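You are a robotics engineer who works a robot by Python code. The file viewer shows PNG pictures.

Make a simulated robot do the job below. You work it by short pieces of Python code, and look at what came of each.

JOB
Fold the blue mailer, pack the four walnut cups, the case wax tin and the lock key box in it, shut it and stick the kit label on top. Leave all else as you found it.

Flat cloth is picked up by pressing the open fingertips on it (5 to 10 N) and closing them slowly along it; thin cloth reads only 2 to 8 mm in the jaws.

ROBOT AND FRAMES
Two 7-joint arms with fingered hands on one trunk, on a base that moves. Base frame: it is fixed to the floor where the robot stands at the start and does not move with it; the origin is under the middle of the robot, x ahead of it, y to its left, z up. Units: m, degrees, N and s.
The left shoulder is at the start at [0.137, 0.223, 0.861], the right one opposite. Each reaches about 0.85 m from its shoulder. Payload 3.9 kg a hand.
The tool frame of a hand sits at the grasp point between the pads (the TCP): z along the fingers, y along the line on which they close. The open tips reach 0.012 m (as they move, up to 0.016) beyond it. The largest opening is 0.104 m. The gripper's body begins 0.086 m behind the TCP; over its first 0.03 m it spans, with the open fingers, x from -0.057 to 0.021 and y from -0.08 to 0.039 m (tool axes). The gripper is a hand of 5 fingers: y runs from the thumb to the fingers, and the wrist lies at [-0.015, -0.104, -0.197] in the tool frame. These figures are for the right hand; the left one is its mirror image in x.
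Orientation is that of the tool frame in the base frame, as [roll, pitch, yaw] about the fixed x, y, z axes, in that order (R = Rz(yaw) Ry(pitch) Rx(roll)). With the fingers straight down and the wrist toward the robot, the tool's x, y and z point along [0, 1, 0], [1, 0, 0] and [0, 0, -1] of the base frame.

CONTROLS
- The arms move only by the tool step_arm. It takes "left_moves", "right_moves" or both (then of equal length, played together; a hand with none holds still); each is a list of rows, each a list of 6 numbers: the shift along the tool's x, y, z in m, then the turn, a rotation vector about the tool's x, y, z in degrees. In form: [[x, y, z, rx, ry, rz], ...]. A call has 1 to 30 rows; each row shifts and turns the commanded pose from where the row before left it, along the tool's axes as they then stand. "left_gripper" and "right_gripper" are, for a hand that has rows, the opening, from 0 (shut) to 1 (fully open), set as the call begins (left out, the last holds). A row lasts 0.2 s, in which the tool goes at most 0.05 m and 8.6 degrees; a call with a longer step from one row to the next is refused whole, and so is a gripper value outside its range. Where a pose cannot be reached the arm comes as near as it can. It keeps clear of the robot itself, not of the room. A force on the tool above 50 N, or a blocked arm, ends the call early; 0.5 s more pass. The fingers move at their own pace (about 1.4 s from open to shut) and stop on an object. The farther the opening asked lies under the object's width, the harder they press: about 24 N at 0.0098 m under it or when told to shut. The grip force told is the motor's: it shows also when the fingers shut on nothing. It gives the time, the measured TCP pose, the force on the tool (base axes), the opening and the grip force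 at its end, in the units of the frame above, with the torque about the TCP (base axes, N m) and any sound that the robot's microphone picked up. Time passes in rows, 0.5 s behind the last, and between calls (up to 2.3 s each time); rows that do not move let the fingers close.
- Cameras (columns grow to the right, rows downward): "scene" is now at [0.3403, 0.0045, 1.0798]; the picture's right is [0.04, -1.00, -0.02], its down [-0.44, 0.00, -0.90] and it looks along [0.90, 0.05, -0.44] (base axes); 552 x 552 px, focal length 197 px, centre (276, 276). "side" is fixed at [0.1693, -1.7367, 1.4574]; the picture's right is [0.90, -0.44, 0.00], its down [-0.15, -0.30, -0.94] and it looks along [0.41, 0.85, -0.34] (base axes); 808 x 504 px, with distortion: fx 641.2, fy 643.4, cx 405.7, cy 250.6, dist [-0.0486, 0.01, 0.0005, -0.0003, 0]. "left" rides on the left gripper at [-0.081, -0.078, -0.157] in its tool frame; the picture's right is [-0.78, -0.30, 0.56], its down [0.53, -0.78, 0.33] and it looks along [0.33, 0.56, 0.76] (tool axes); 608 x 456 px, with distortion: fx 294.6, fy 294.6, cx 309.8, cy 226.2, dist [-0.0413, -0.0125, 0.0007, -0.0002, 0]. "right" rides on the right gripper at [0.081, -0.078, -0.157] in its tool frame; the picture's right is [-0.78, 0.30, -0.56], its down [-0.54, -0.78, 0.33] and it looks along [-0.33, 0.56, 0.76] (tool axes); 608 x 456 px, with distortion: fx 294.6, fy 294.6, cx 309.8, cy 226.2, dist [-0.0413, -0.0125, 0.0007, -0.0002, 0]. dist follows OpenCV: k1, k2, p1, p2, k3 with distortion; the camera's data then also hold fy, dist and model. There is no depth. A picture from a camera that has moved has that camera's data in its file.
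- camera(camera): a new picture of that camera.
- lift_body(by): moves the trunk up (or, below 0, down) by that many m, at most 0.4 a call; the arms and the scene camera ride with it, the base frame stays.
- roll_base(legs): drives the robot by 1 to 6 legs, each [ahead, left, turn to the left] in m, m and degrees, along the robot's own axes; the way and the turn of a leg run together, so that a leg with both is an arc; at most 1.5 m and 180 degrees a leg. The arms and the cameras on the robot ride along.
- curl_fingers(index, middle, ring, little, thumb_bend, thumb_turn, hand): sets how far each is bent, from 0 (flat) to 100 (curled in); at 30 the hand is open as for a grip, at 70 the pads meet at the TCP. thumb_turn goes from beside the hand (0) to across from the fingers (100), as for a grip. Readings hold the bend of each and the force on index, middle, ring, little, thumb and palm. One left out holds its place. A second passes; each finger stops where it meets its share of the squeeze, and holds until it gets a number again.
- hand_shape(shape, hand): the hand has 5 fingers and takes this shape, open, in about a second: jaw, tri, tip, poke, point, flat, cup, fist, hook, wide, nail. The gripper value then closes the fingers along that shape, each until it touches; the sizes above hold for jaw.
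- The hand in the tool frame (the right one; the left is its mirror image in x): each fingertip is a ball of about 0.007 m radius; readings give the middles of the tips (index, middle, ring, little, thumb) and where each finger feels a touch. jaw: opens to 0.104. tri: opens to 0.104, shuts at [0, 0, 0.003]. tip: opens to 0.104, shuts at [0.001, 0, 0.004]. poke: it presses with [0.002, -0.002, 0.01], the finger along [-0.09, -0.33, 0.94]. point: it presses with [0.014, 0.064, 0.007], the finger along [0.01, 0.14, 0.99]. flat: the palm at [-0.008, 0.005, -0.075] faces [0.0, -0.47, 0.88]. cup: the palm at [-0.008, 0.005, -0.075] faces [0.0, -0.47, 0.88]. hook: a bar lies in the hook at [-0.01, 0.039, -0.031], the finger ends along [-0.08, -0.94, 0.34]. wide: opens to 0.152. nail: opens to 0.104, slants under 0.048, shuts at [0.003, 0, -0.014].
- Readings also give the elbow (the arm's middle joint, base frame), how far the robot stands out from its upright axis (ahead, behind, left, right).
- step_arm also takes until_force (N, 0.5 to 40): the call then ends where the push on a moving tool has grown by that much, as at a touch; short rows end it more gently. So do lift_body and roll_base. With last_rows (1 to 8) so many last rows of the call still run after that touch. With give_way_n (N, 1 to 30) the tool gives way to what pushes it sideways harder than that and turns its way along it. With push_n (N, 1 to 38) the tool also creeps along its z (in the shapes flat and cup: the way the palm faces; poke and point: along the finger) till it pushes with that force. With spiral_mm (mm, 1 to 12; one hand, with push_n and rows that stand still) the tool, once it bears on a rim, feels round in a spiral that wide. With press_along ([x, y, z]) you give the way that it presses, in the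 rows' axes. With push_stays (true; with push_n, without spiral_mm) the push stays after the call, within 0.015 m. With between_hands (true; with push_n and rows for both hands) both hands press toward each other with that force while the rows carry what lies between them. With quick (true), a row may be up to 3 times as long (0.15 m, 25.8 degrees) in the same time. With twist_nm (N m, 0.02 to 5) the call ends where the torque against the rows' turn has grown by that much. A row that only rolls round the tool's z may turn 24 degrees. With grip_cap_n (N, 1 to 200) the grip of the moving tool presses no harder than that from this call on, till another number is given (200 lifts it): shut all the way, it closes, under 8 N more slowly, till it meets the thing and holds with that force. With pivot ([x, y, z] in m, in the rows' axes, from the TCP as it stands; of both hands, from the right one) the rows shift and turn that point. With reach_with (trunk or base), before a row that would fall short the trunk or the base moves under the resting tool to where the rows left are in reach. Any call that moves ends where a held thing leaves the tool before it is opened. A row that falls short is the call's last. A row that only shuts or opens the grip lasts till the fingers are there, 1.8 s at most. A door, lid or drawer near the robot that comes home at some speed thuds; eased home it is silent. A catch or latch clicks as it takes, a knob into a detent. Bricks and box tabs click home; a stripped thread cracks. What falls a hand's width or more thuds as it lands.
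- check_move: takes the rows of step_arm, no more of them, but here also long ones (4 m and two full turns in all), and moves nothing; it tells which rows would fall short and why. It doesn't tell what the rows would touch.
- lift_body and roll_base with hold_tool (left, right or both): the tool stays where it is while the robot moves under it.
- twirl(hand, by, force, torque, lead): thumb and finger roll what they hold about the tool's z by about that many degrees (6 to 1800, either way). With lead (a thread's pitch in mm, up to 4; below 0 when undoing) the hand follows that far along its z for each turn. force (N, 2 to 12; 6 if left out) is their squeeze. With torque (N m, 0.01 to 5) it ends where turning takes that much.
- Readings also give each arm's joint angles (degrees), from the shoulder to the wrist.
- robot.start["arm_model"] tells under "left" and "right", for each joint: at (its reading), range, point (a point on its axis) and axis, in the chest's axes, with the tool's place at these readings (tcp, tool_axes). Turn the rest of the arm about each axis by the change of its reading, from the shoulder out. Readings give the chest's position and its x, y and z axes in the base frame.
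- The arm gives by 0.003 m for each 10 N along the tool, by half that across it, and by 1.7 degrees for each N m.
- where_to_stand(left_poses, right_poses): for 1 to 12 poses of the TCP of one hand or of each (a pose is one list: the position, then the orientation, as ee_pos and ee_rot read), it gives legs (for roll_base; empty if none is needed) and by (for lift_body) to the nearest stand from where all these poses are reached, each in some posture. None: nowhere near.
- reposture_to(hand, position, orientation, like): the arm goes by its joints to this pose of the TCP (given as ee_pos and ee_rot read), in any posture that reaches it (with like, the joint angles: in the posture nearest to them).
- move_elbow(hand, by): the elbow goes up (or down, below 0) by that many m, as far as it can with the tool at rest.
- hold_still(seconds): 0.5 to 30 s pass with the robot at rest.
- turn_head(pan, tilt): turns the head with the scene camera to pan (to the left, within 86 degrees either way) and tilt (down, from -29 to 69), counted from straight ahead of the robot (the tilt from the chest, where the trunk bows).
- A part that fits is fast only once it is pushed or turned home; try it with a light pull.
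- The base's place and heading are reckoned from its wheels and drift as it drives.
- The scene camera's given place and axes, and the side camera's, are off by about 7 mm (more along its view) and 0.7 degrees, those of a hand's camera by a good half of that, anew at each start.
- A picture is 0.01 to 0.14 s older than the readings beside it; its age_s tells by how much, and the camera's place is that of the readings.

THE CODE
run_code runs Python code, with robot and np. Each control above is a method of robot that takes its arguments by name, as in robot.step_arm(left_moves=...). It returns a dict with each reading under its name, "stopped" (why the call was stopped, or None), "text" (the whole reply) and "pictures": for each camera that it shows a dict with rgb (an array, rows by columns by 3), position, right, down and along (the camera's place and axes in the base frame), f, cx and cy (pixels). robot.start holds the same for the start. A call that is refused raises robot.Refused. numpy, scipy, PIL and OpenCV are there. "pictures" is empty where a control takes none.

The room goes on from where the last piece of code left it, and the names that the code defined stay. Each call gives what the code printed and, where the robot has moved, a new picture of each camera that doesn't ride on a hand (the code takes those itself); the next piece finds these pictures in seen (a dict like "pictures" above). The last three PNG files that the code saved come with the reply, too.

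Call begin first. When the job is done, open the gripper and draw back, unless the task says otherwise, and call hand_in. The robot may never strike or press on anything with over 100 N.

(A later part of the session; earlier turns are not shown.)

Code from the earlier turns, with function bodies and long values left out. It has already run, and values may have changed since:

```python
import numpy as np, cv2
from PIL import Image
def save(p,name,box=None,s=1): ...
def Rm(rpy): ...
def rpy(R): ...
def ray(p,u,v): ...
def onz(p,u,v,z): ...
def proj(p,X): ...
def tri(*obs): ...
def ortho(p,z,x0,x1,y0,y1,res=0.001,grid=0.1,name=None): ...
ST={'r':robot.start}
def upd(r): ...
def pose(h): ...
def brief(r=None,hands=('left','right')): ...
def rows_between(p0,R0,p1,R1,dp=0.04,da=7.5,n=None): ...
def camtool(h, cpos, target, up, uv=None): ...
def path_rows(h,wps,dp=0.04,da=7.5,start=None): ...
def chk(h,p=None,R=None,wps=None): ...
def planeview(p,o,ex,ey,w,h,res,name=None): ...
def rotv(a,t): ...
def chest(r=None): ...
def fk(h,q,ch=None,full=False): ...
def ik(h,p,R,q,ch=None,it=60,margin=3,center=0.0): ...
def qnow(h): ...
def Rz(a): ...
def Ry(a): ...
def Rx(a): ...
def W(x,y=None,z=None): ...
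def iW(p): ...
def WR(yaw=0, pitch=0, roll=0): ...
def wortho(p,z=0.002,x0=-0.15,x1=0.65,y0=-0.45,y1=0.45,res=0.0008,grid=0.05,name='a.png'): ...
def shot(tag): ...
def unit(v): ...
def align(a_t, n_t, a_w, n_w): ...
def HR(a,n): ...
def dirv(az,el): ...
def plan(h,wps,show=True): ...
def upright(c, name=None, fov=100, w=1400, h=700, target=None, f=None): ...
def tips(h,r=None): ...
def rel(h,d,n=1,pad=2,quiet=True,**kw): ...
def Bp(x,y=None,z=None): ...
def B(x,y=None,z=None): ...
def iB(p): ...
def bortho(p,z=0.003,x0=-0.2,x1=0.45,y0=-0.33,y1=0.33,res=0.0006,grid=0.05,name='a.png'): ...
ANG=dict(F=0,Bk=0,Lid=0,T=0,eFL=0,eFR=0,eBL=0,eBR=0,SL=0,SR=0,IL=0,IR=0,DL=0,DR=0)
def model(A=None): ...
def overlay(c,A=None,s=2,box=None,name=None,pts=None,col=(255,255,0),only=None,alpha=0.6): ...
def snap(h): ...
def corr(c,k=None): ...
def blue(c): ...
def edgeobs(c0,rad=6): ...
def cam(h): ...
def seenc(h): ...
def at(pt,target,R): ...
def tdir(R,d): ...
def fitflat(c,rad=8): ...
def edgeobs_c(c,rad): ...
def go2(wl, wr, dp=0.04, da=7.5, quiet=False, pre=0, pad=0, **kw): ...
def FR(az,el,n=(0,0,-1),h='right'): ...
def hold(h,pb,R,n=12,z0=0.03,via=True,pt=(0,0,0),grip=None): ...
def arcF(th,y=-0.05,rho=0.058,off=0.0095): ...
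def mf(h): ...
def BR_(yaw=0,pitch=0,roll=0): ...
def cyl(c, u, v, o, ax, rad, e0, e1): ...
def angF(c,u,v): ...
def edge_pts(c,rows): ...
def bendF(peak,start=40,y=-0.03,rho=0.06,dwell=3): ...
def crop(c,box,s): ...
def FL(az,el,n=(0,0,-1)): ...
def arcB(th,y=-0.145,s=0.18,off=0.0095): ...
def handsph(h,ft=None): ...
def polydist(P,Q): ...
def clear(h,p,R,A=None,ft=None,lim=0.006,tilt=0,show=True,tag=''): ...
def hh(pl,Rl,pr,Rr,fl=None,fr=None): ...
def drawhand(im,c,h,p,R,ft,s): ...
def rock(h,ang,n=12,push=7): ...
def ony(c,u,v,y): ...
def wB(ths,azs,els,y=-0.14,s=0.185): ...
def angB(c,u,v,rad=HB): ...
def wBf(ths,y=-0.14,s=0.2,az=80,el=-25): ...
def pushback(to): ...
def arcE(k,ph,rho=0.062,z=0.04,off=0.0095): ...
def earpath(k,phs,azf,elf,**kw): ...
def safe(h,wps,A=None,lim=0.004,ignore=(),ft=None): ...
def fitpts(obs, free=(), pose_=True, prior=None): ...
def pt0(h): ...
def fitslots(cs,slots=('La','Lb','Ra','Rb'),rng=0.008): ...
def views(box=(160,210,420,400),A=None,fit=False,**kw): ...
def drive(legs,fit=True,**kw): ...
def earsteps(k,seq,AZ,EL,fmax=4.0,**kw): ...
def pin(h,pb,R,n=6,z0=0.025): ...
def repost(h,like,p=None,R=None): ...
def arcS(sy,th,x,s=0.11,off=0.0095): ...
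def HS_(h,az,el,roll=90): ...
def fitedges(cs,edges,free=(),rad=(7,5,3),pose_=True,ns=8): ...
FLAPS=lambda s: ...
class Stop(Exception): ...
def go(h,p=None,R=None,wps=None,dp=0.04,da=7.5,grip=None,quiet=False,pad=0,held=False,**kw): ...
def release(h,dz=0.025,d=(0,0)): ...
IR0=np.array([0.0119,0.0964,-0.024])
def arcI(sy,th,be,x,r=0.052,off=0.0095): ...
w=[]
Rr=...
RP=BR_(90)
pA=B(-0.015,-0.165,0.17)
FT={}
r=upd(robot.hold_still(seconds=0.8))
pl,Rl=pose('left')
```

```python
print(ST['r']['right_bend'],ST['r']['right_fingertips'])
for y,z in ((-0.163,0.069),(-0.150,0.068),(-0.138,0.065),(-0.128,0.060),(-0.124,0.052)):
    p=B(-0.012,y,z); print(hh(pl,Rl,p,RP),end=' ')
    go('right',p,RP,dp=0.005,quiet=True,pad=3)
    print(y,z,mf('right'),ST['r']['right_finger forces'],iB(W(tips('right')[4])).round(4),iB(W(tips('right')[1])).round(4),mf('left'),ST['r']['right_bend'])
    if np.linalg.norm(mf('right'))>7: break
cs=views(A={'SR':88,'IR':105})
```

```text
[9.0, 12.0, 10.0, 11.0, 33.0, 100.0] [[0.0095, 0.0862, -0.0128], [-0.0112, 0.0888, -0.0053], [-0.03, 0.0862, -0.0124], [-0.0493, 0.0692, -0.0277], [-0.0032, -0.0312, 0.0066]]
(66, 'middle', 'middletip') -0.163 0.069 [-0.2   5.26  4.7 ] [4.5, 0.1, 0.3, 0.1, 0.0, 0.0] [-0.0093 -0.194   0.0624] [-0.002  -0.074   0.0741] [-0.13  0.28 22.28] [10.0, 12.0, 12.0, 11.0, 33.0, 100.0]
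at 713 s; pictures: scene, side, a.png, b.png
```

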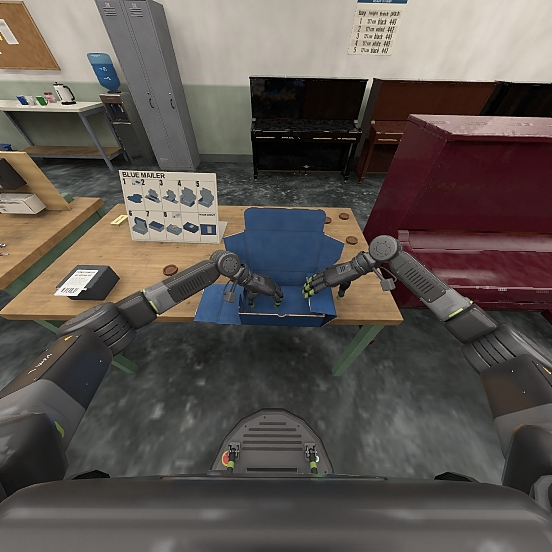

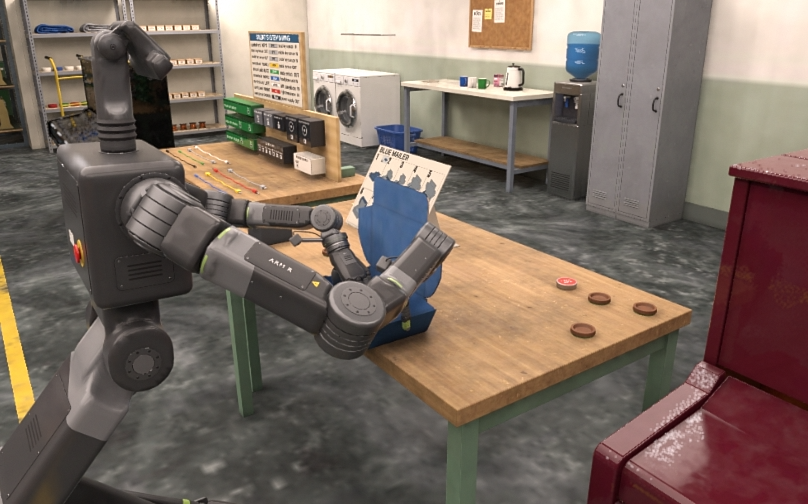

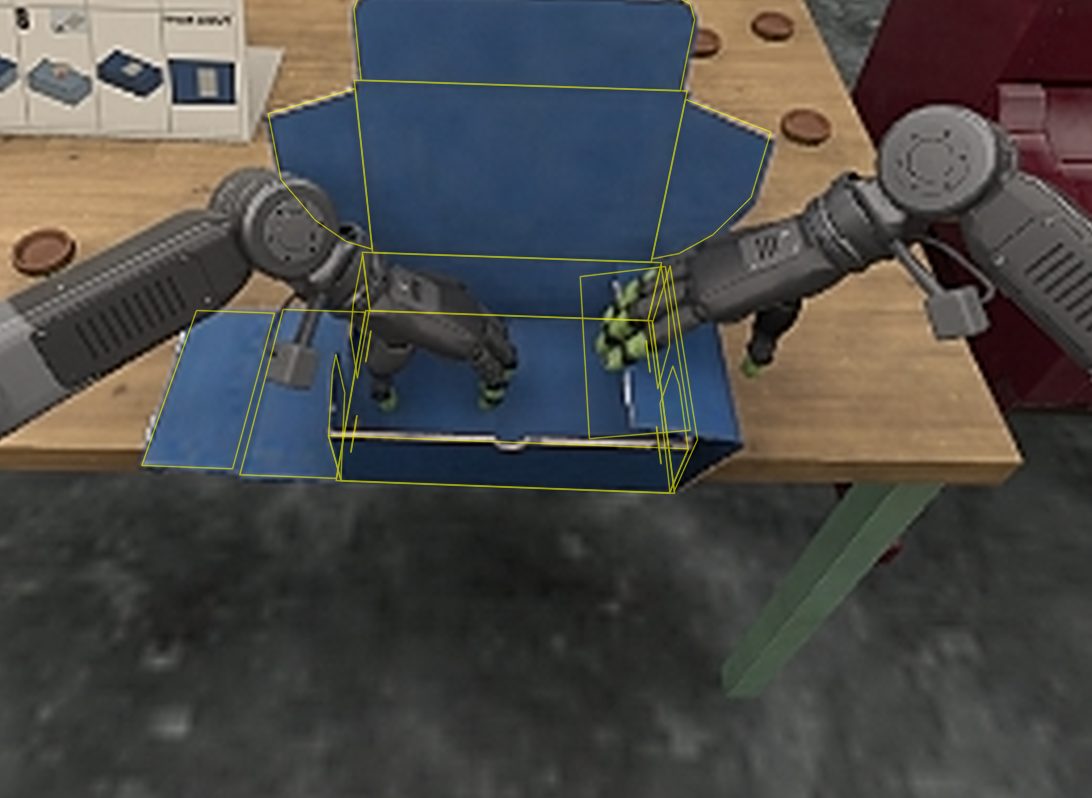

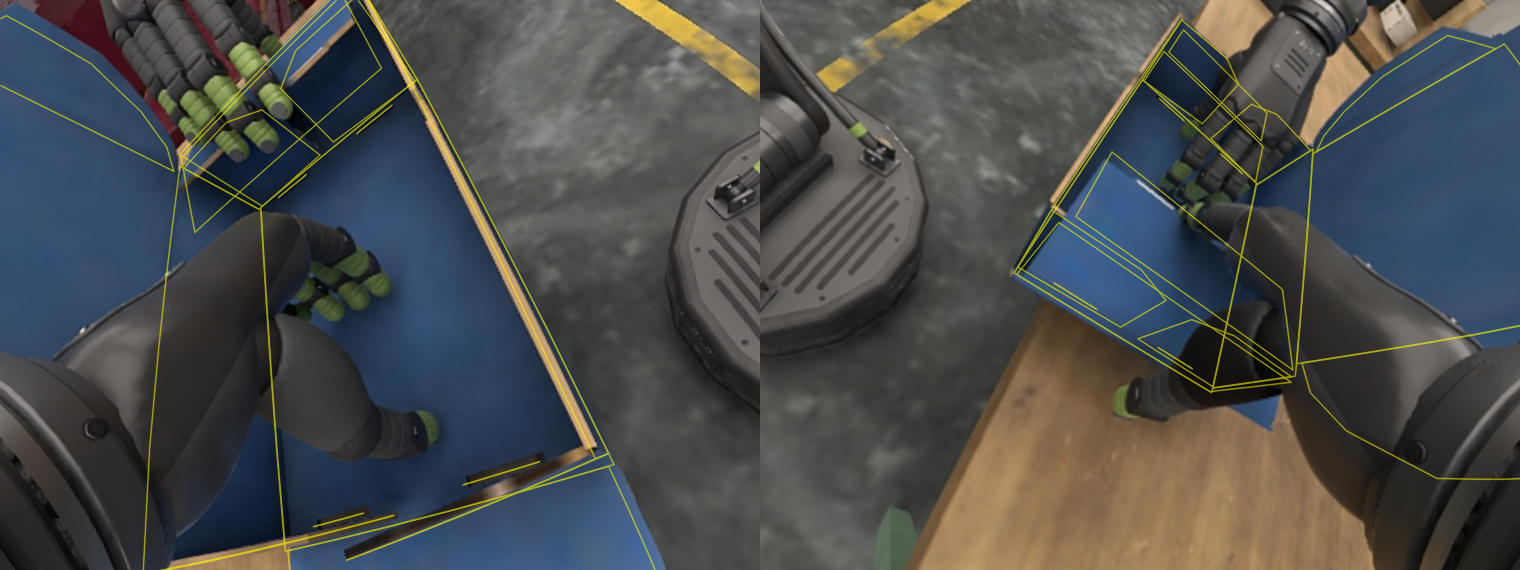

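```python
go('right',B(-0.012,-0.165,0.115),RP,dp=0.008,quiet=True,pad=2)
print(mf('right'),ST['r']['right_bend'],ST['r']['right_fingertips'])
for k in range(3):
    r=upd(robot.hold_still(seconds=0.5)); print(r['right_bend'],r['right_fingertips'][0],r['right_fingertips'][4])
r=upd(robot.curl_fingers(thumb_bend=66,thumb_turn=100,hand='right')); print(r['text'][-900:])
for k in range(4):
    r=upd(robot.hold_still(seconds=0.5)); print(r['right_bend'],r['right_fingertips'][0],r['right_fingertips'][4])
cs=views(A={'SR':62,'IR':105})
```

```text
[-0.36 -0.22  0.02] [12.0, 12.0, 12.0, 11.0, 33.0, 100.0] [[0.0092, 0.0827, -0.0118], [-0.0112, 0.0888, -0.0053], [-0.0303, 0.0841, -0.0115], [-0.0493, 0.0692, -0.0277], [-0.0032, -0.0312, 0.0066]]
[12.0, 12.0, 12.0, 11.0, 33.0, 100.0] [0.0092, 0.0827, -0.0118] [-0.0032, -0.0312, 0.0066]
[12.0, 12.0, 12.0, 11.0, 33.0, 100.0] [0.0092, 0.0827, -0.0118] [-0.0032, -0.0312, 0.0066]
[12.0, 12.0, 12.0, 11.0, 33.0, 100.0] [0.0092, 0.0827, -0.0118] [-0.0032, -0.0312, 0.0066]
pos: [0.6991, -0.5927, 0.8921]
right_ee_rot: [-179.2, -0.1, -173.2]
right_wrist_force: [-0.4, -0.1, 0.2]
right_mean force: [-0.16, -0.07, -0.05]
right_torque: [0.02, -0.01, -0.01]
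right_grip_width: 0.0993
right_finger_force: 0.1
right_shape: fingers
right_bend: [12.0, 12.0, 12.0, 11.0, 33.0, 100.0]
right_finger forces: [0.0, 0.1, 0.0, 0.1, 0.0, 0.1]
right_fingertips: [[0.0092, 0.0827, -0.0118], [-0.0112, 0.0888, -0.0053], [-0.0303, 0.0841, -0.0115], [-0.0493, 0.0692, -0.0277], [-0.003, -0.029, 0.0062]]
right_joint angles: [57.6, 42.8, -48.7, 87.0, 93.3, -82.2, -54.8]
right_elbow: [0.4896, -0.8672, 1.0324]
trunk travel left (down, up): [-0.28, 0.111]
robot x, y, heading: [0.1871, -0.4758, 8.7]
stands out: [0.55, 0.379, 0.43, 0.515]
chest position: [0.1737, -0.479, 1.1655]
chest axes: [[0.9878, 0.1492, -0.0449], [-0.1493, 0.9888, 0.0008], [0.0445, 0.006, 0.999]]
head pan, tilt: [0.0, 45.1]
[12.0, 12.0, 12.0, 11.0, 33.0, 100.0] [0.0092, 0.0827, -0.0118] [-0.0024, -0.0298, 0.0055]
[12.0, 12.0, 12.0, 11.0, 33.0, 100.0] [0.0092, 0.0827, -0.0118] [-0.0024, -0.0298, 0.0055]
[12.0, 12.0, 12.0, 11.0, 33.0, 100.0] [0.0092, 0.0827, -0.0118] [-0.0024, -0.0298, 0.0055]
[12.0, 12.0, 12.0, 11.0, 33.0, 100.0] [0.0092, 0.0827, -0.0118] [-0.0024, -0.0298, 0.0055]
at 720 s; pictures: scene, side, a.png, b.png
```

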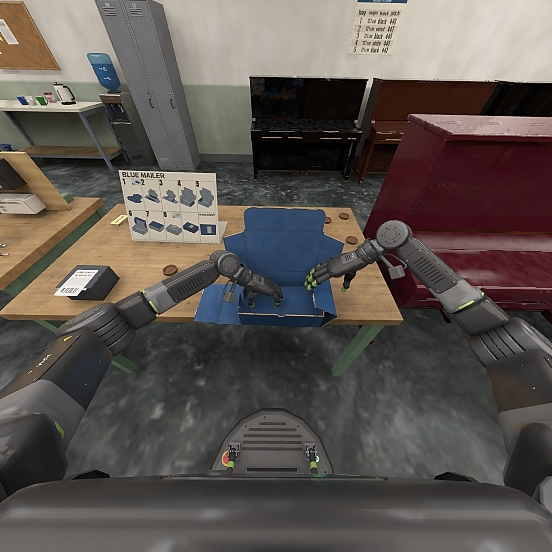

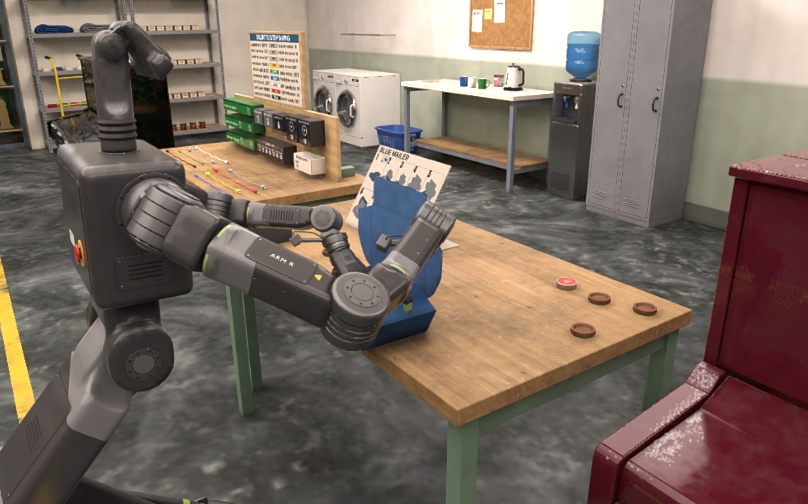

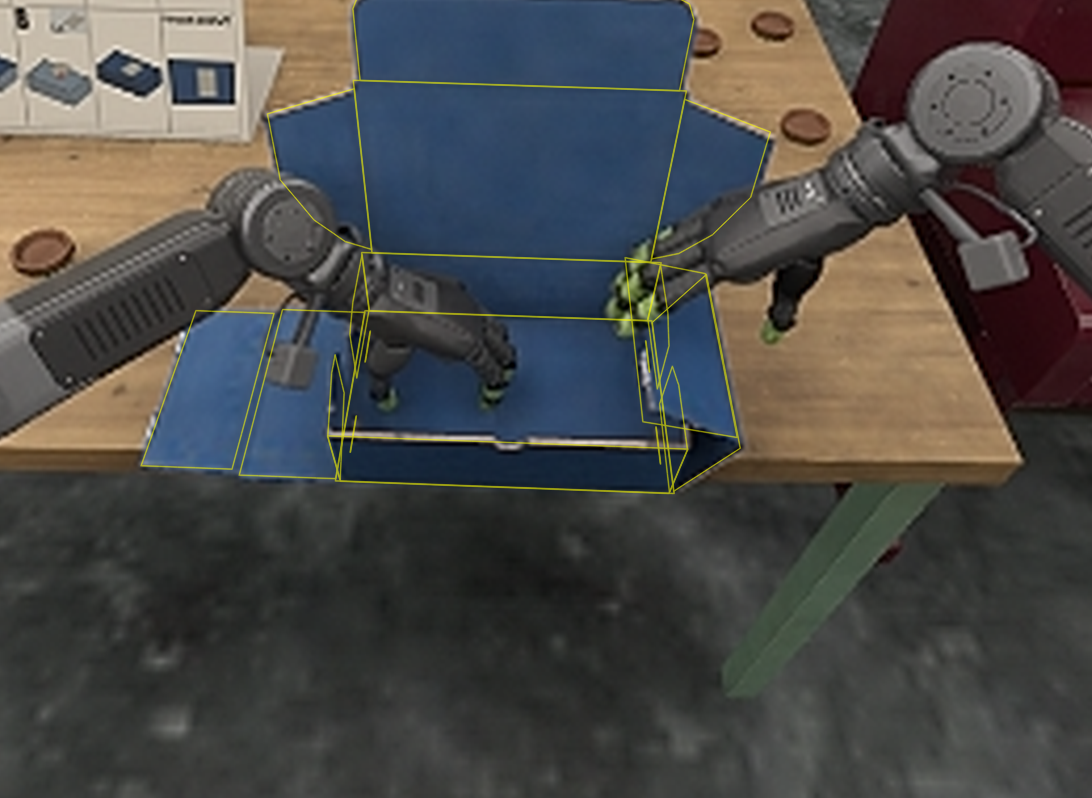

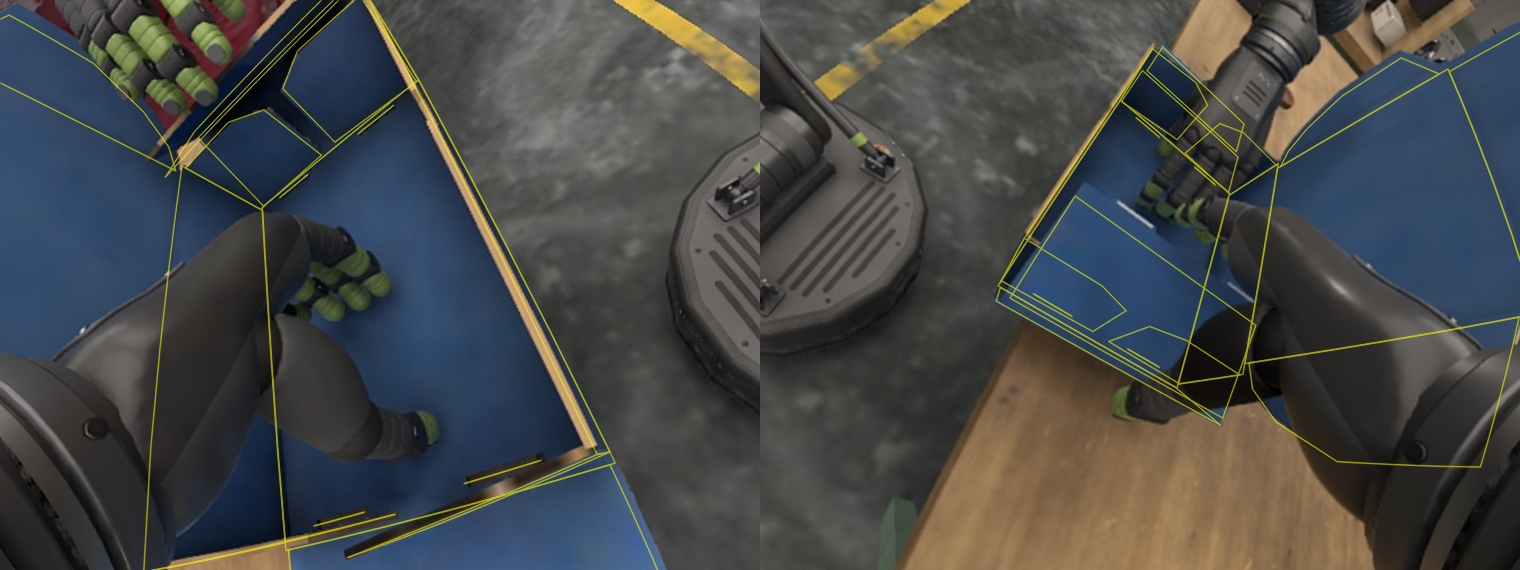

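```python
ANG.update(SR=62,IR=98)
go('right',B(-0.012,-0.175,0.15),RP,dp=0.015,quiet=True)
upd(robot.hand_shape(shape='jaw',hand='right'))
r=upd(robot.step_arm(right_moves=[[0.0]*6]*4,right_gripper=0.1)); print(r['right_bend'],r['right_fingertips'],r['right_grip_width'])
for b in (40,12):
    r=upd(robot.curl_fingers(index=b,middle=b,ring=b,little=b,hand='right')); r=upd(robot.hold_still(seconds=1.0)); print(r['right_bend'],r['right_fingertips'])
r=rel('right',(0,0,-0.005)); print(r['right_bend'],r['right_fingertips'])
```

```text
[66.0, 66.0, 66.0, 66.0, 67.0, 100.0] [[0.006, 0.0121, 0.0036], [-0.0112, 0.0118, 0.0035], [-0.0286, 0.0131, -0.0003], [-0.0427, 0.0151, -0.0119], [0.0001, -0.0125, 0.0029]] 0.0095
[40.0, 40.0, 40.0, 41.0, 67.0, 100.0] [[0.0059, 0.045, 0.0043], [-0.0107, 0.0462, 0.0034], [-0.0287, 0.047, -0.0003], [-0.0434, 0.0485, -0.0141], [0.0001, -0.0125, 0.0029]]
[12.0, 12.0, 12.0, 12.0, 77.0, 100.0] [[0.0088, 0.0824, -0.01], [-0.0112, 0.0893, -0.0061], [-0.0302, 0.0837, -0.0119], [-0.0497, 0.0697, -0.0286], [0.0001, -0.0125, 0.0029]]
[10.0, 12.0, 12.0, 12.0, 79.0, 100.0] [[0.0096, 0.0837, -0.0116], [-0.0112, 0.0893, -0.0061], [-0.0302, 0.0837, -0.0119], [-0.0495, 0.0689, -0.028], [0.0001, -0.0125, 0.0029]]
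at 730 s; pictures: scene, side
```

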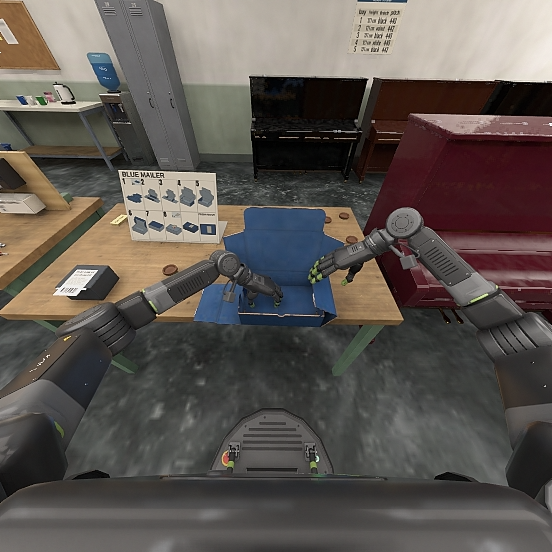

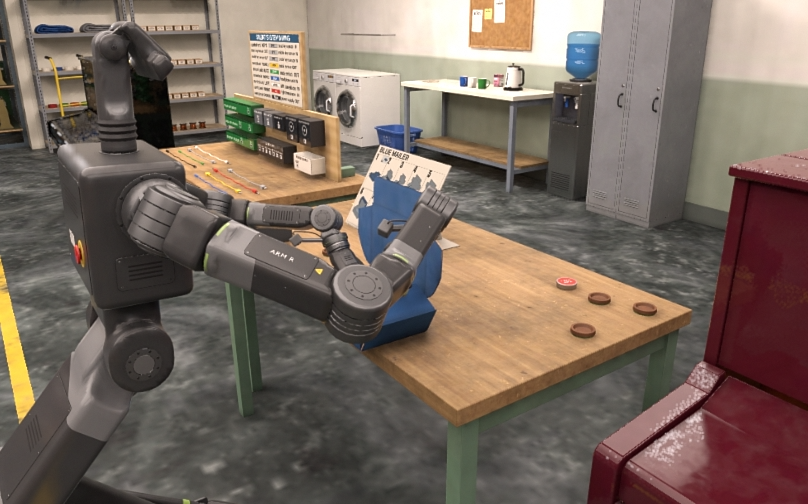

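```python
TH=np.array([0,-0.0125,0.003])
def pinchpose(h,th,s,tilt,x=-0.012,off=0.0095):
    sy=-1 if h=='right' else 1
    Rr=BR_(-90*sy,tilt); return at(TH,arcS(sy,th,x,s,off),Rr),Rr
st=[(50,0.062,30),(62,0.06,30),(72,0.06,25),(82,0.058,18),(89,0.055,10),(90,0.046,3)]
p0,R0=pinchpose('right',*st[0]); w=[(p0+[0,0,0.06],R0),(p0,R0)]
print(safe('right',w)); chk('right',wps=w+[pinchpose('right',*s) for s in st[1:]])
for s in st: clear('right',*pinchpose('right',*s),{'SR':max(s[0],62)},tag=(s,hh(pl,Rl,*pinchpose('right',*s))))
go('right',wps=w,dp=0.015,quiet=True)
for s in st[1:]:
    go('right',*pinchpose('right',*s),dp=0.005,da=4,quiet=True,pad=3)
    print(s,mf('right'),ST['r']['right_finger forces'],iB(W(tips('right')[4])).round(4),iB(W(tips('right')[1])).round(4),mf('left'))
    if np.linalg.norm(mf('right'))>7: break
cs=views(A={'SR':s[0],'IR':105})
```

```text
CLOSE [(1, 0.4, ['IR-thumbtip 4']), (1, 0.6, ['SR-thumbtip 1']), (1, 0.8, ['IR-middletip 4']), (1, 1.0, ['IR-middletip -7', 'IR-indextip -4', 'IR-ringtip -4'])] 4
False
every row is in reach
right fingertips at the last pose, as now bent (base frame): [[0.674, -0.475, 0.849], [0.693, -0.467, 0.843], [0.712, -0.47, 0.849], [0.733, -0.484, 0.864], [0.694, -0.569, 0.828]]
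((50, 0.062, 30), (98, 'middle', 'middletip')) ['IR-middle 5', 'IR-indextip -4', 'IR-ringtip -4', 'IR-middletip -7']
((62, 0.06, 30), (90, 'palm', 'middletip')) ['SR-thumbtip -0', 'IR-middletip 4', 'IR-indextip 2', 'IR-ringtip 2']
((72, 0.06, 25), (76, 'palm', 'middletip')) ['SR-thumbtip -0']
((82, 0.058, 18), (59, 'middle', 'middletip')) ['SR-thumbtip -0']
((89, 0.055, 10), (43, 'middle', 'middletip')) ['eFR-thumbtip 4', 'SR-thumbtip -0', 'IR-middletip 6', 'IR-indextip 5', 'IR-ringtip 5']
((90, 0.046, 3), (33, 'middle', 'middletip')) ['eFR-thumbtip 4', 'SR-thumbtip -0', 'IR-middletip -2', 'IR-ring -0', 'IR-index 1', 'IR-indextip -4', 'IR-middle -3', 'IR-littletip -0', 'IR-ringtip -6']
(62, 0.06, 30) [ 0.06  0.07 -0.4 ] [0.1, 0.2, 0.1, 0.0, 0.0, 0.1] [-0.0122 -0.1705  0.049 ] [-0.0008 -0.0871  0.1077] [-0.53  0.87 22.44]
(72, 0.06, 25) [-0.02 -0.13 -0.21] [0.1, 0.0, 0.1, 0.0, 0.2, 0.0] [-0.0118 -0.1605  0.057 ] [-0.0008 -0.0725  0.1086] [-0.35  0.9  23.07]
(82, 0.058, 18) [ 0.01 -0.46 -0.03] [0.0, 0.0, 0.0, 0.0, 0.7, 0.0] [-0.0124 -0.1537  0.0568] [-0.001  -0.0581  0.0982] [-0.82  0.51 22.74]
(89, 0.055, 10) [ 0.12 -0.78  0.64] [0.4, 0.1, 0.1, 0.1, 1.1, 0.0] [-0.012  -0.1461  0.0555] [ 0.0006 -0.0457  0.0829] [-0.71  1.28 22.31]
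(90, 0.046, 3) [-0.13 -0.63  0.73] [0.3, 0.1, 0.1, 0.1, 0.9, 0.1] [-0.0129 -0.1455  0.0451] [-0.0017 -0.0433  0.0611] [-0.63  0.87 22.77]
at 740 s; pictures: scene, side, a.png, b.png
```

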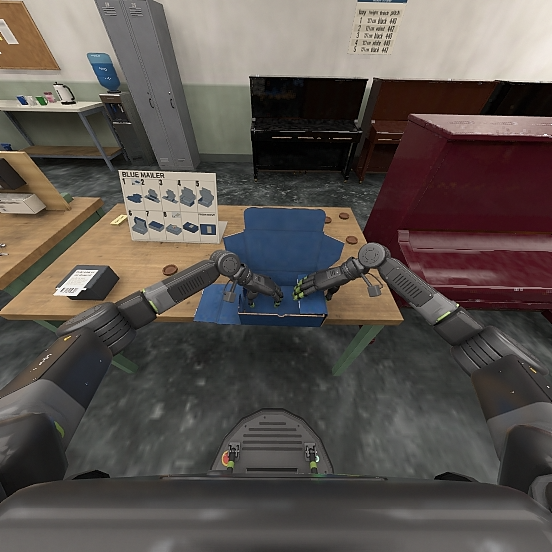

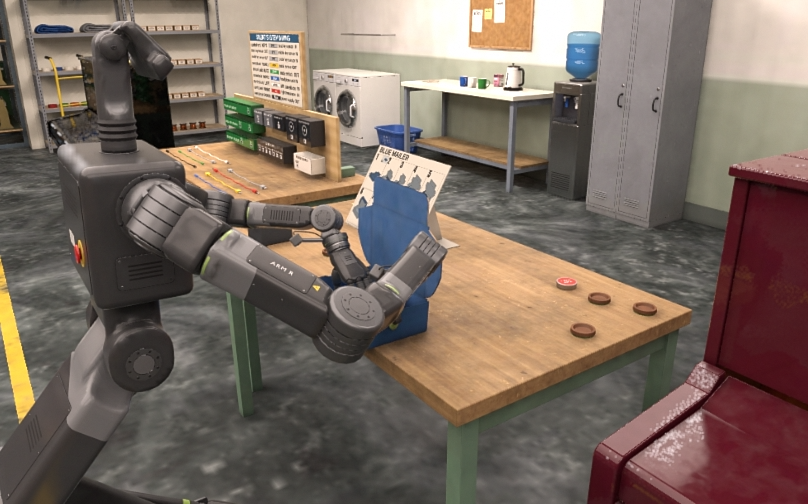

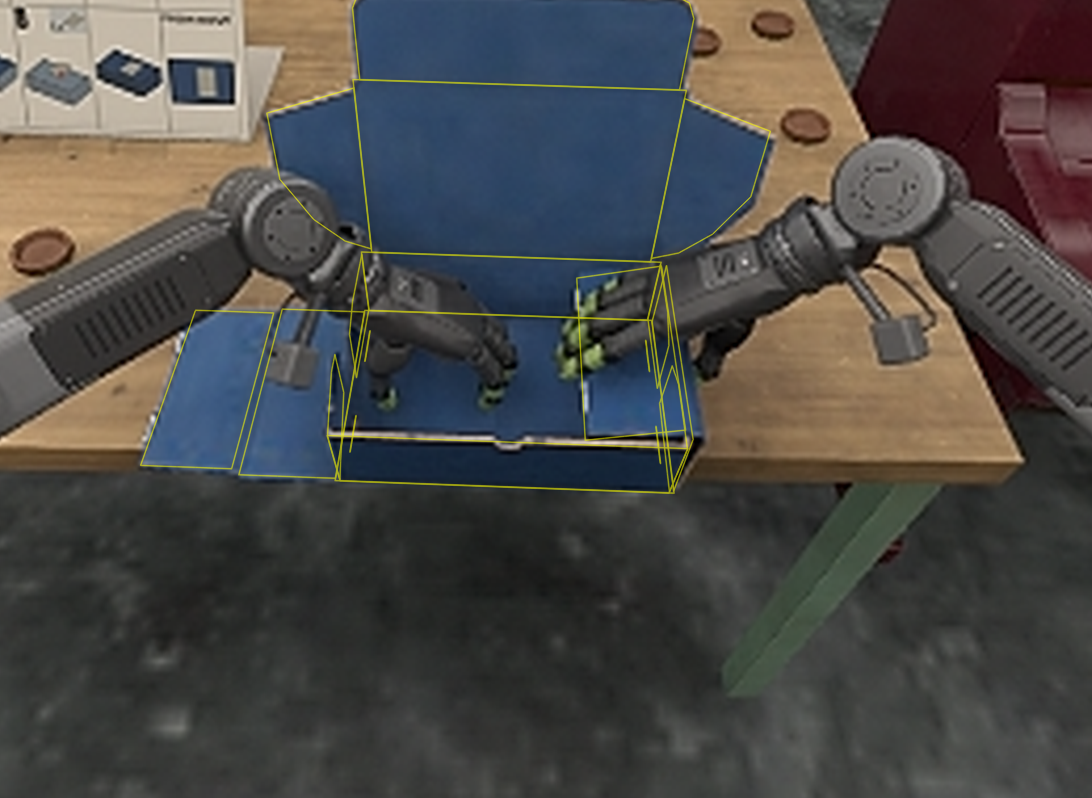

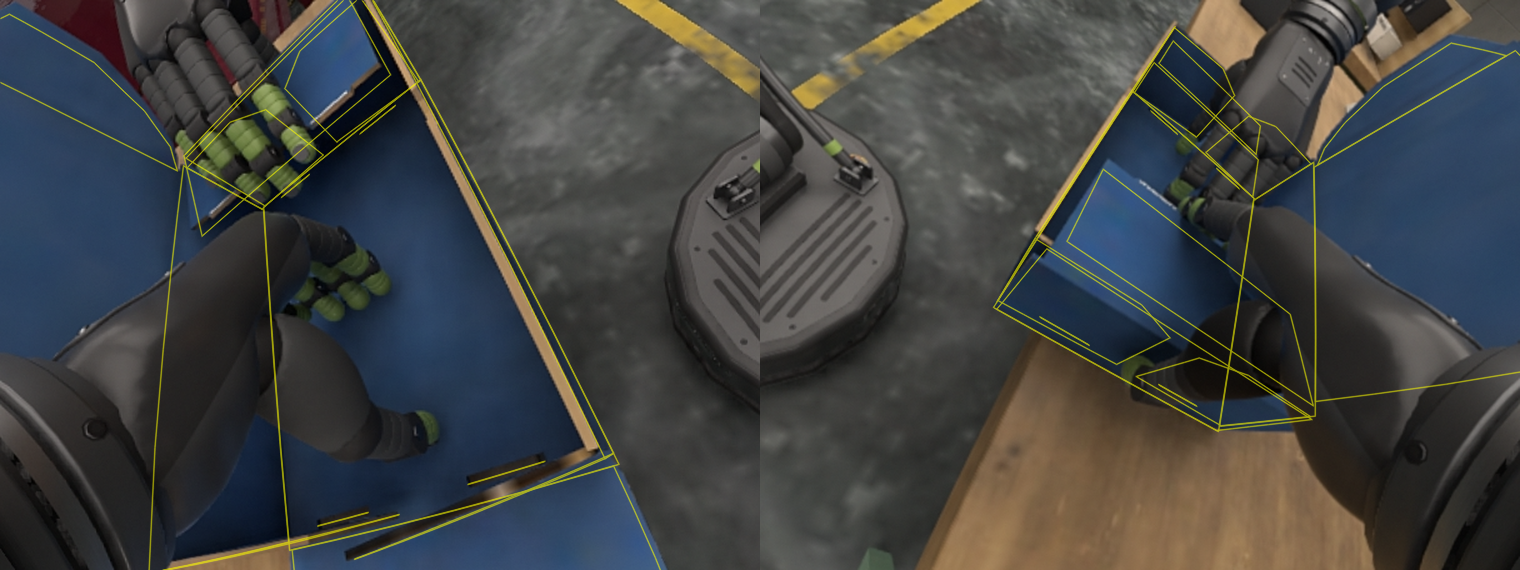

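```python
def say(h,tag=''):
    o='left' if h=='right' else 'right'; t=ST['r']['text']
    snd=[l for l in t.split('\n') if 'sound' in l.lower() or 'click' in l.lower() or 'heard' in l.lower()]
    print(tag,mf(h),ST['r'][h+'_finger forces'],'thumb',iB(W(tips(h)[4])).round(4),'mid',iB(W(tips(h)[1])).round(4),ST['r'][h+'_bend'][:4],'other',mf(o),snd)
for k in range(4):
    rel('right',(0,0.002,-0.001),pad=3); say('right',k)
    if ST['r']['right_finger forces'][4]>3.0: break
for b in (22,32,42):
    upd(robot.curl_fingers(index=b,middle=b,ring=b,little=b,hand='right')); say('right',b)
cs=views(A={'SR':90,'IR':140})
```

```text
0 [ 0.17 -1.23  1.03] [0.5, 0.0, 0.0, 0.0, 2.0, 0.0] thumb [-0.0127 -0.144   0.0445] mid [-0.0024 -0.0412  0.0601] [9.0, 12.0, 12.0, 12.0] other [-0.28  0.52 23.05] []
1 [-0.28 -1.17  0.1 ] [0.9, 0.0, 0.0, 0.0, 1.9, 0.0] thumb [-0.0125 -0.1439  0.0442] mid [-0.0022 -0.0411  0.0598] [9.0, 12.0, 12.0, 12.0] other [-1.24  1.2  22.2 ] []
2 [-0.18 -1.19 -0.5 ] [0.4, 0.0, 0.0, 0.1, 1.6, 0.0] thumb [-0.0123 -0.1456  0.0443] mid [-0.0026 -0.0414  0.0596] [11.0, 12.0, 12.0, 12.0] other [-0.7   1.42 22.4 ] []
3 [-0.41 -1.34  1.14] [1.5, 0.0, 0.0, 0.0, 3.0, 0.1] thumb [-0.0122 -0.1431  0.0432] mid [-0.001  -0.0387  0.0589] [14.0, 12.0, 12.0, 12.0] other [-0.66  0.94 22.9 ] []
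22 [-0.78 -0.79  1.5 ] [1.7, 0.0, 2.9, 0.1, 4.0, 0.0] thumb [-0.0129 -0.1444  0.0436] mid [-0.0015 -0.0541  0.0511] [20.0, 22.0, 22.0, 23.0] other [-0.13  0.73 22.05] []
32 [-0.33  5.21  0.65] [1.8, 10.3, 3.1, 0.0, 7.5, 0.0] thumb [-0.013  -0.1457  0.0416] mid [-0.0012 -0.0615  0.0463] [25.0, 27.0, 27.0, 33.0] other [-0.62 -0.46 22.42] []
42 [-0.41  7.65  0.03] [2.4, 8.2, 4.2, 0.2, 7.4, 0.0] thumb [-0.012  -0.144   0.0413] mid [-0.0034 -0.0614  0.0462] [27.0, 28.0, 28.0, 43.0] other [-0.37 -0.64 22.67] []
at 749 s; pictures: scene, side, a.png, b.png
```

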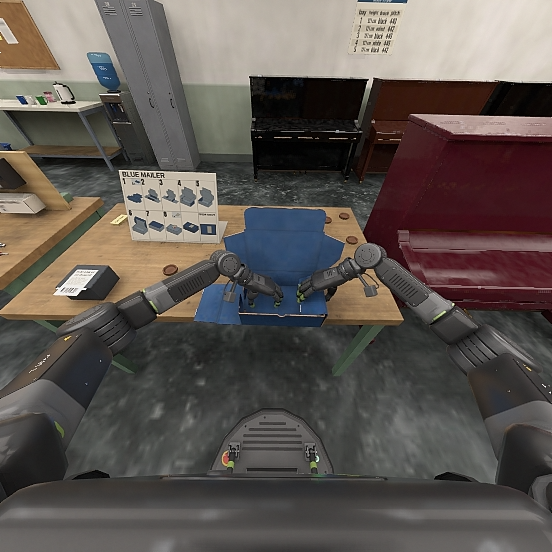

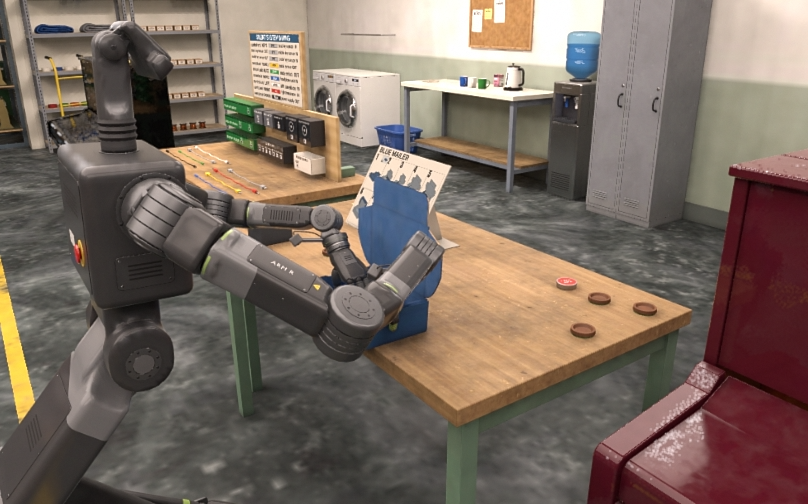

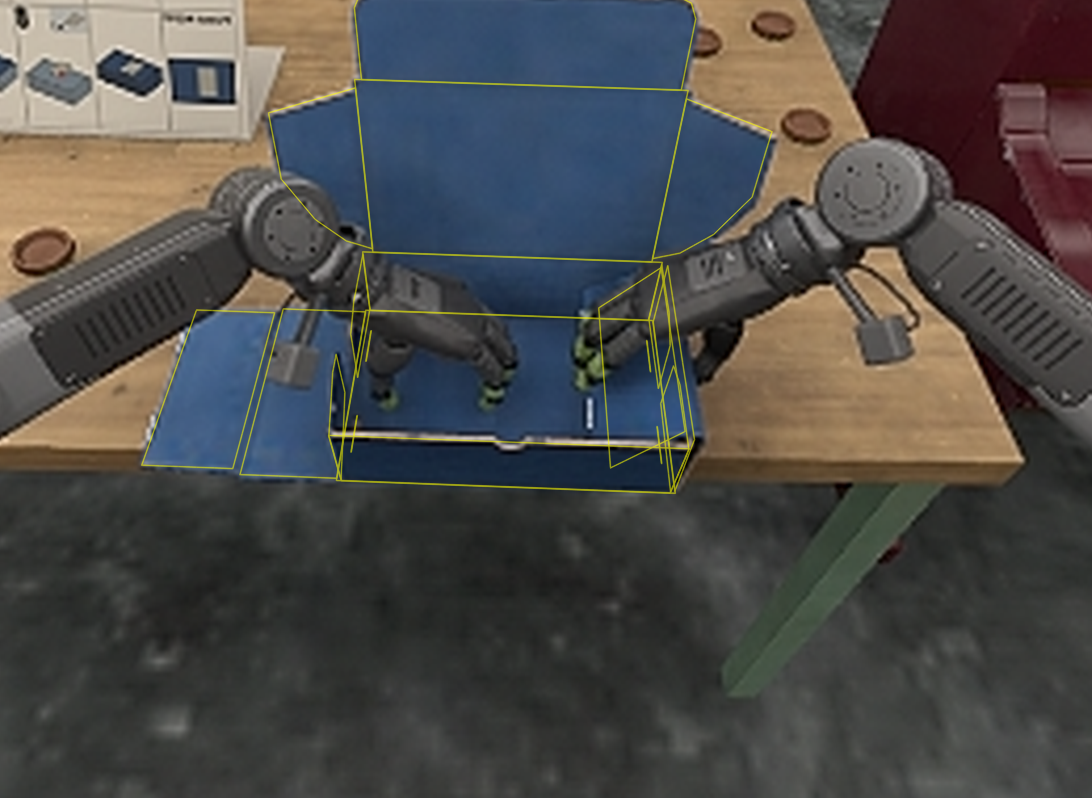

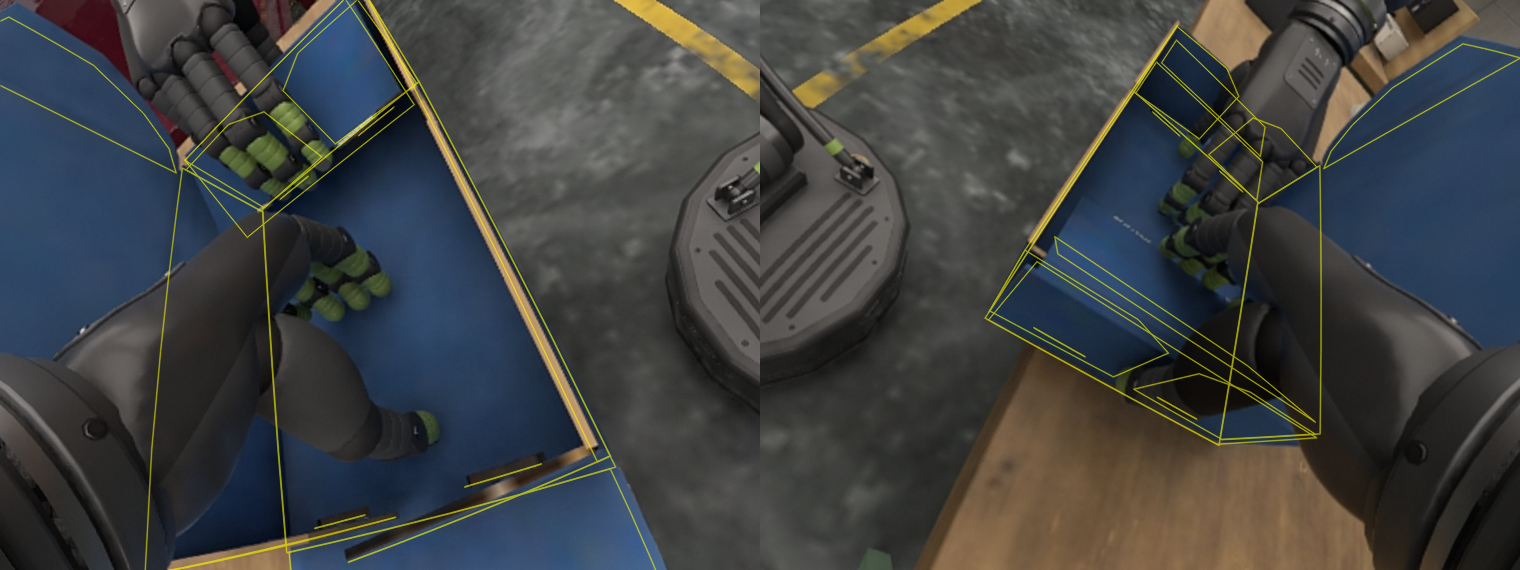

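```python
print(ST['r']['right_fingertips'][4],iB(pose('right')[0]))
for k in range(5):
    rel('right',(0,0.002,0),pad=4); say('right',k); print('   ',ST['r']['right_fingertips'][4],iB(pose('right')[0]).round(4))
    if mf('right')[1]<-3.0: break
cs=views(A={'SR':90,'IR':140})
```

```text
[-0.0017, -0.0195, 0.0049] [-0.0138 -0.1247  0.0471]
0 [0.09 4.91 0.52] [1.9, 7.6, 3.7, 0.1, 8.0, 0.0] thumb [-0.0134 -0.1445  0.0412] mid [-0.0034 -0.061   0.0461] [27.0, 28.0, 28.0, 43.0] other [-0.24 -0.86 22.4 ] []
    [-0.0006, -0.0204, 0.0051] [-0.014  -0.1243  0.0471]
1 [0.08 2.3  0.66] [1.6, 6.9, 3.6, 0.1, 8.7, 0.0] thumb [-0.0122 -0.1434  0.0426] mid [-0.0019 -0.0616  0.0468] [27.0, 28.0, 28.0, 43.0] other [-0.34 -0.72 22.54] []
    [-0.0006, -0.0204, 0.0051] [-0.0128 -0.1232  0.0485]
2 [-1.27 -0.07  1.35] [1.2, 6.2, 3.1, 0.0, 9.8, 0.0] thumb [-0.0131 -0.1437  0.0409] mid [-0.0022 -0.0604  0.0443] [28.0, 29.0, 29.0, 43.0] other [-0.56 -0.25 22.05] []
    [-0.0003, -0.0218, 0.005] [-0.0135 -0.1221  0.0468]
3 [ 0.33 -2.    1.58] [1.7, 6.1, 3.1, 0.0, 10.9, 0.1] thumb [-0.0129 -0.1436  0.0426] mid [-0.0023 -0.0614  0.0471] [30.0, 30.0, 30.0, 43.0] other [-0.56  0.29 22.47] []
    [0.0, -0.0236, 0.0058] [-0.0129 -0.1203  0.0494]
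4 [-0.04 -3.09  1.4 ] [1.4, 5.4, 2.7, 0.1, 11.3, 0.0] thumb [-0.0125 -0.1449  0.0414] mid [-0.0032 -0.0615  0.0455] [30.0, 30.0, 30.0, 43.0] other [ 0.15  0.86 22.37] []
    [-0.001, -0.026, 0.0059] [-0.0135 -0.1191  0.0483]
at 755 s; pictures: scene, side, a.png, b.png
```

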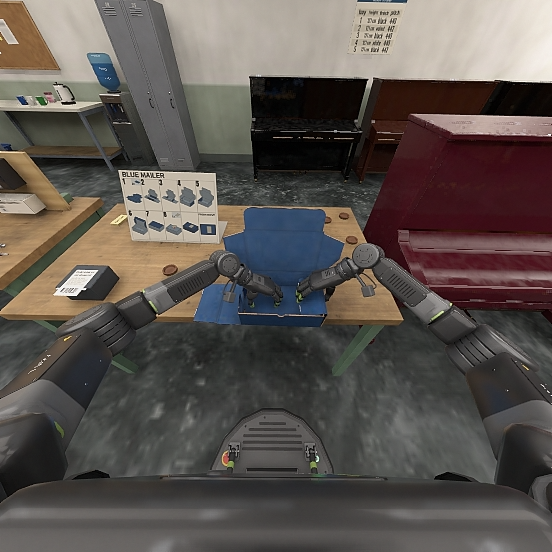

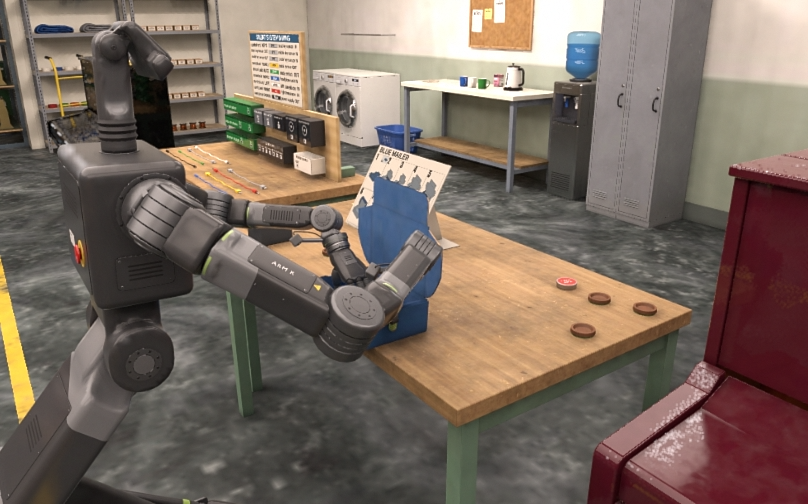

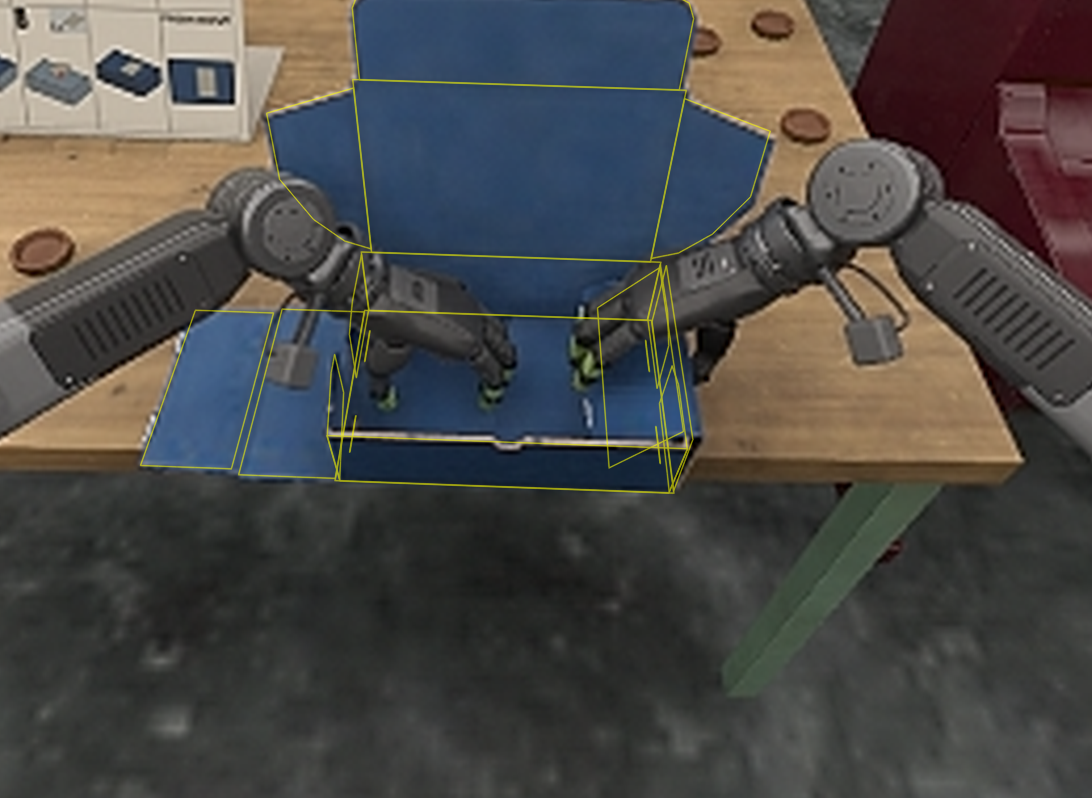

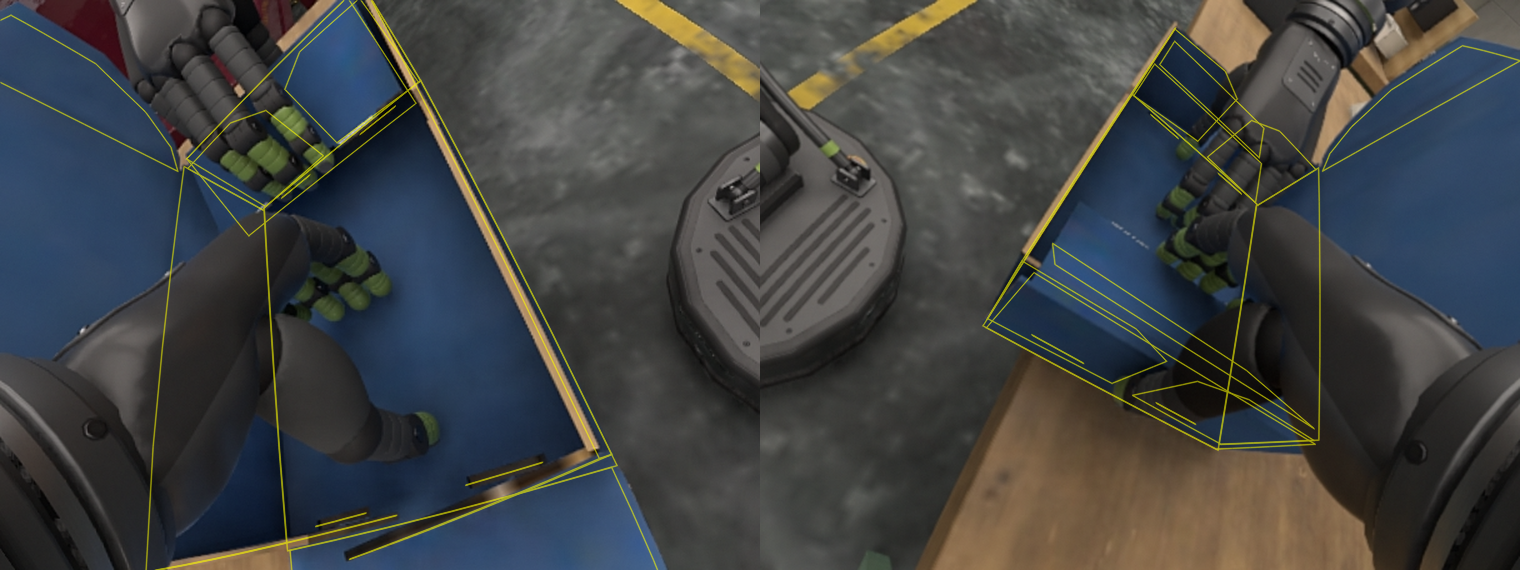

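```python
cs=[cam('scene'),cam('left'),cam('right')]
A={'SR':86,'IR':124}
a=overlay(cs[1],A,s=3.5,box=(120,0,360,220)); b=overlay(cs[2],A,s=3.5,box=(170,130,450,350))
Image.fromarray(np.hstack([a,b])).save('a.png')
a=np.array(Image.fromarray(cs[1]['rgb']).crop((120,0,360,220)).resize((840,770),Image.BICUBIC)); b=np.array(Image.fromarray(cs[2]['rgb']).crop((170,130,450,350)).resize((980,770),Image.BICUBIC))
Image.fromarray((255*(np.hstack([a,b])/255.)**0.65).astype(np.uint8)).save('b.png')
print(iB(W(tips('right'))).round(4))
print([l for l in ST['r']['text'].split('\n') if 'touch' in l])
```

```text
[[-0.0201 -0.0594  0.0503]
 [-0.0032 -0.0615  0.0455]
 [ 0.0141 -0.0602  0.0502]
 [ 0.0297 -0.0766  0.0627]
 [-0.0125 -0.1449  0.0414]]
['left_touch: [-, [0.0081, 0.0405, 0.0124], -, -, [-0.0044, -0.0477, 0.011]]', 'right_touch: [[0.0069, 0.0556, 0.0009], [-0.0115, 0.055, 0.0007], [-0.0284, 0.0553, 0.0009], -, [-0.0012, -0.0202, 0.0043]]']
at 755 s; pictures: a.png, b.png
```

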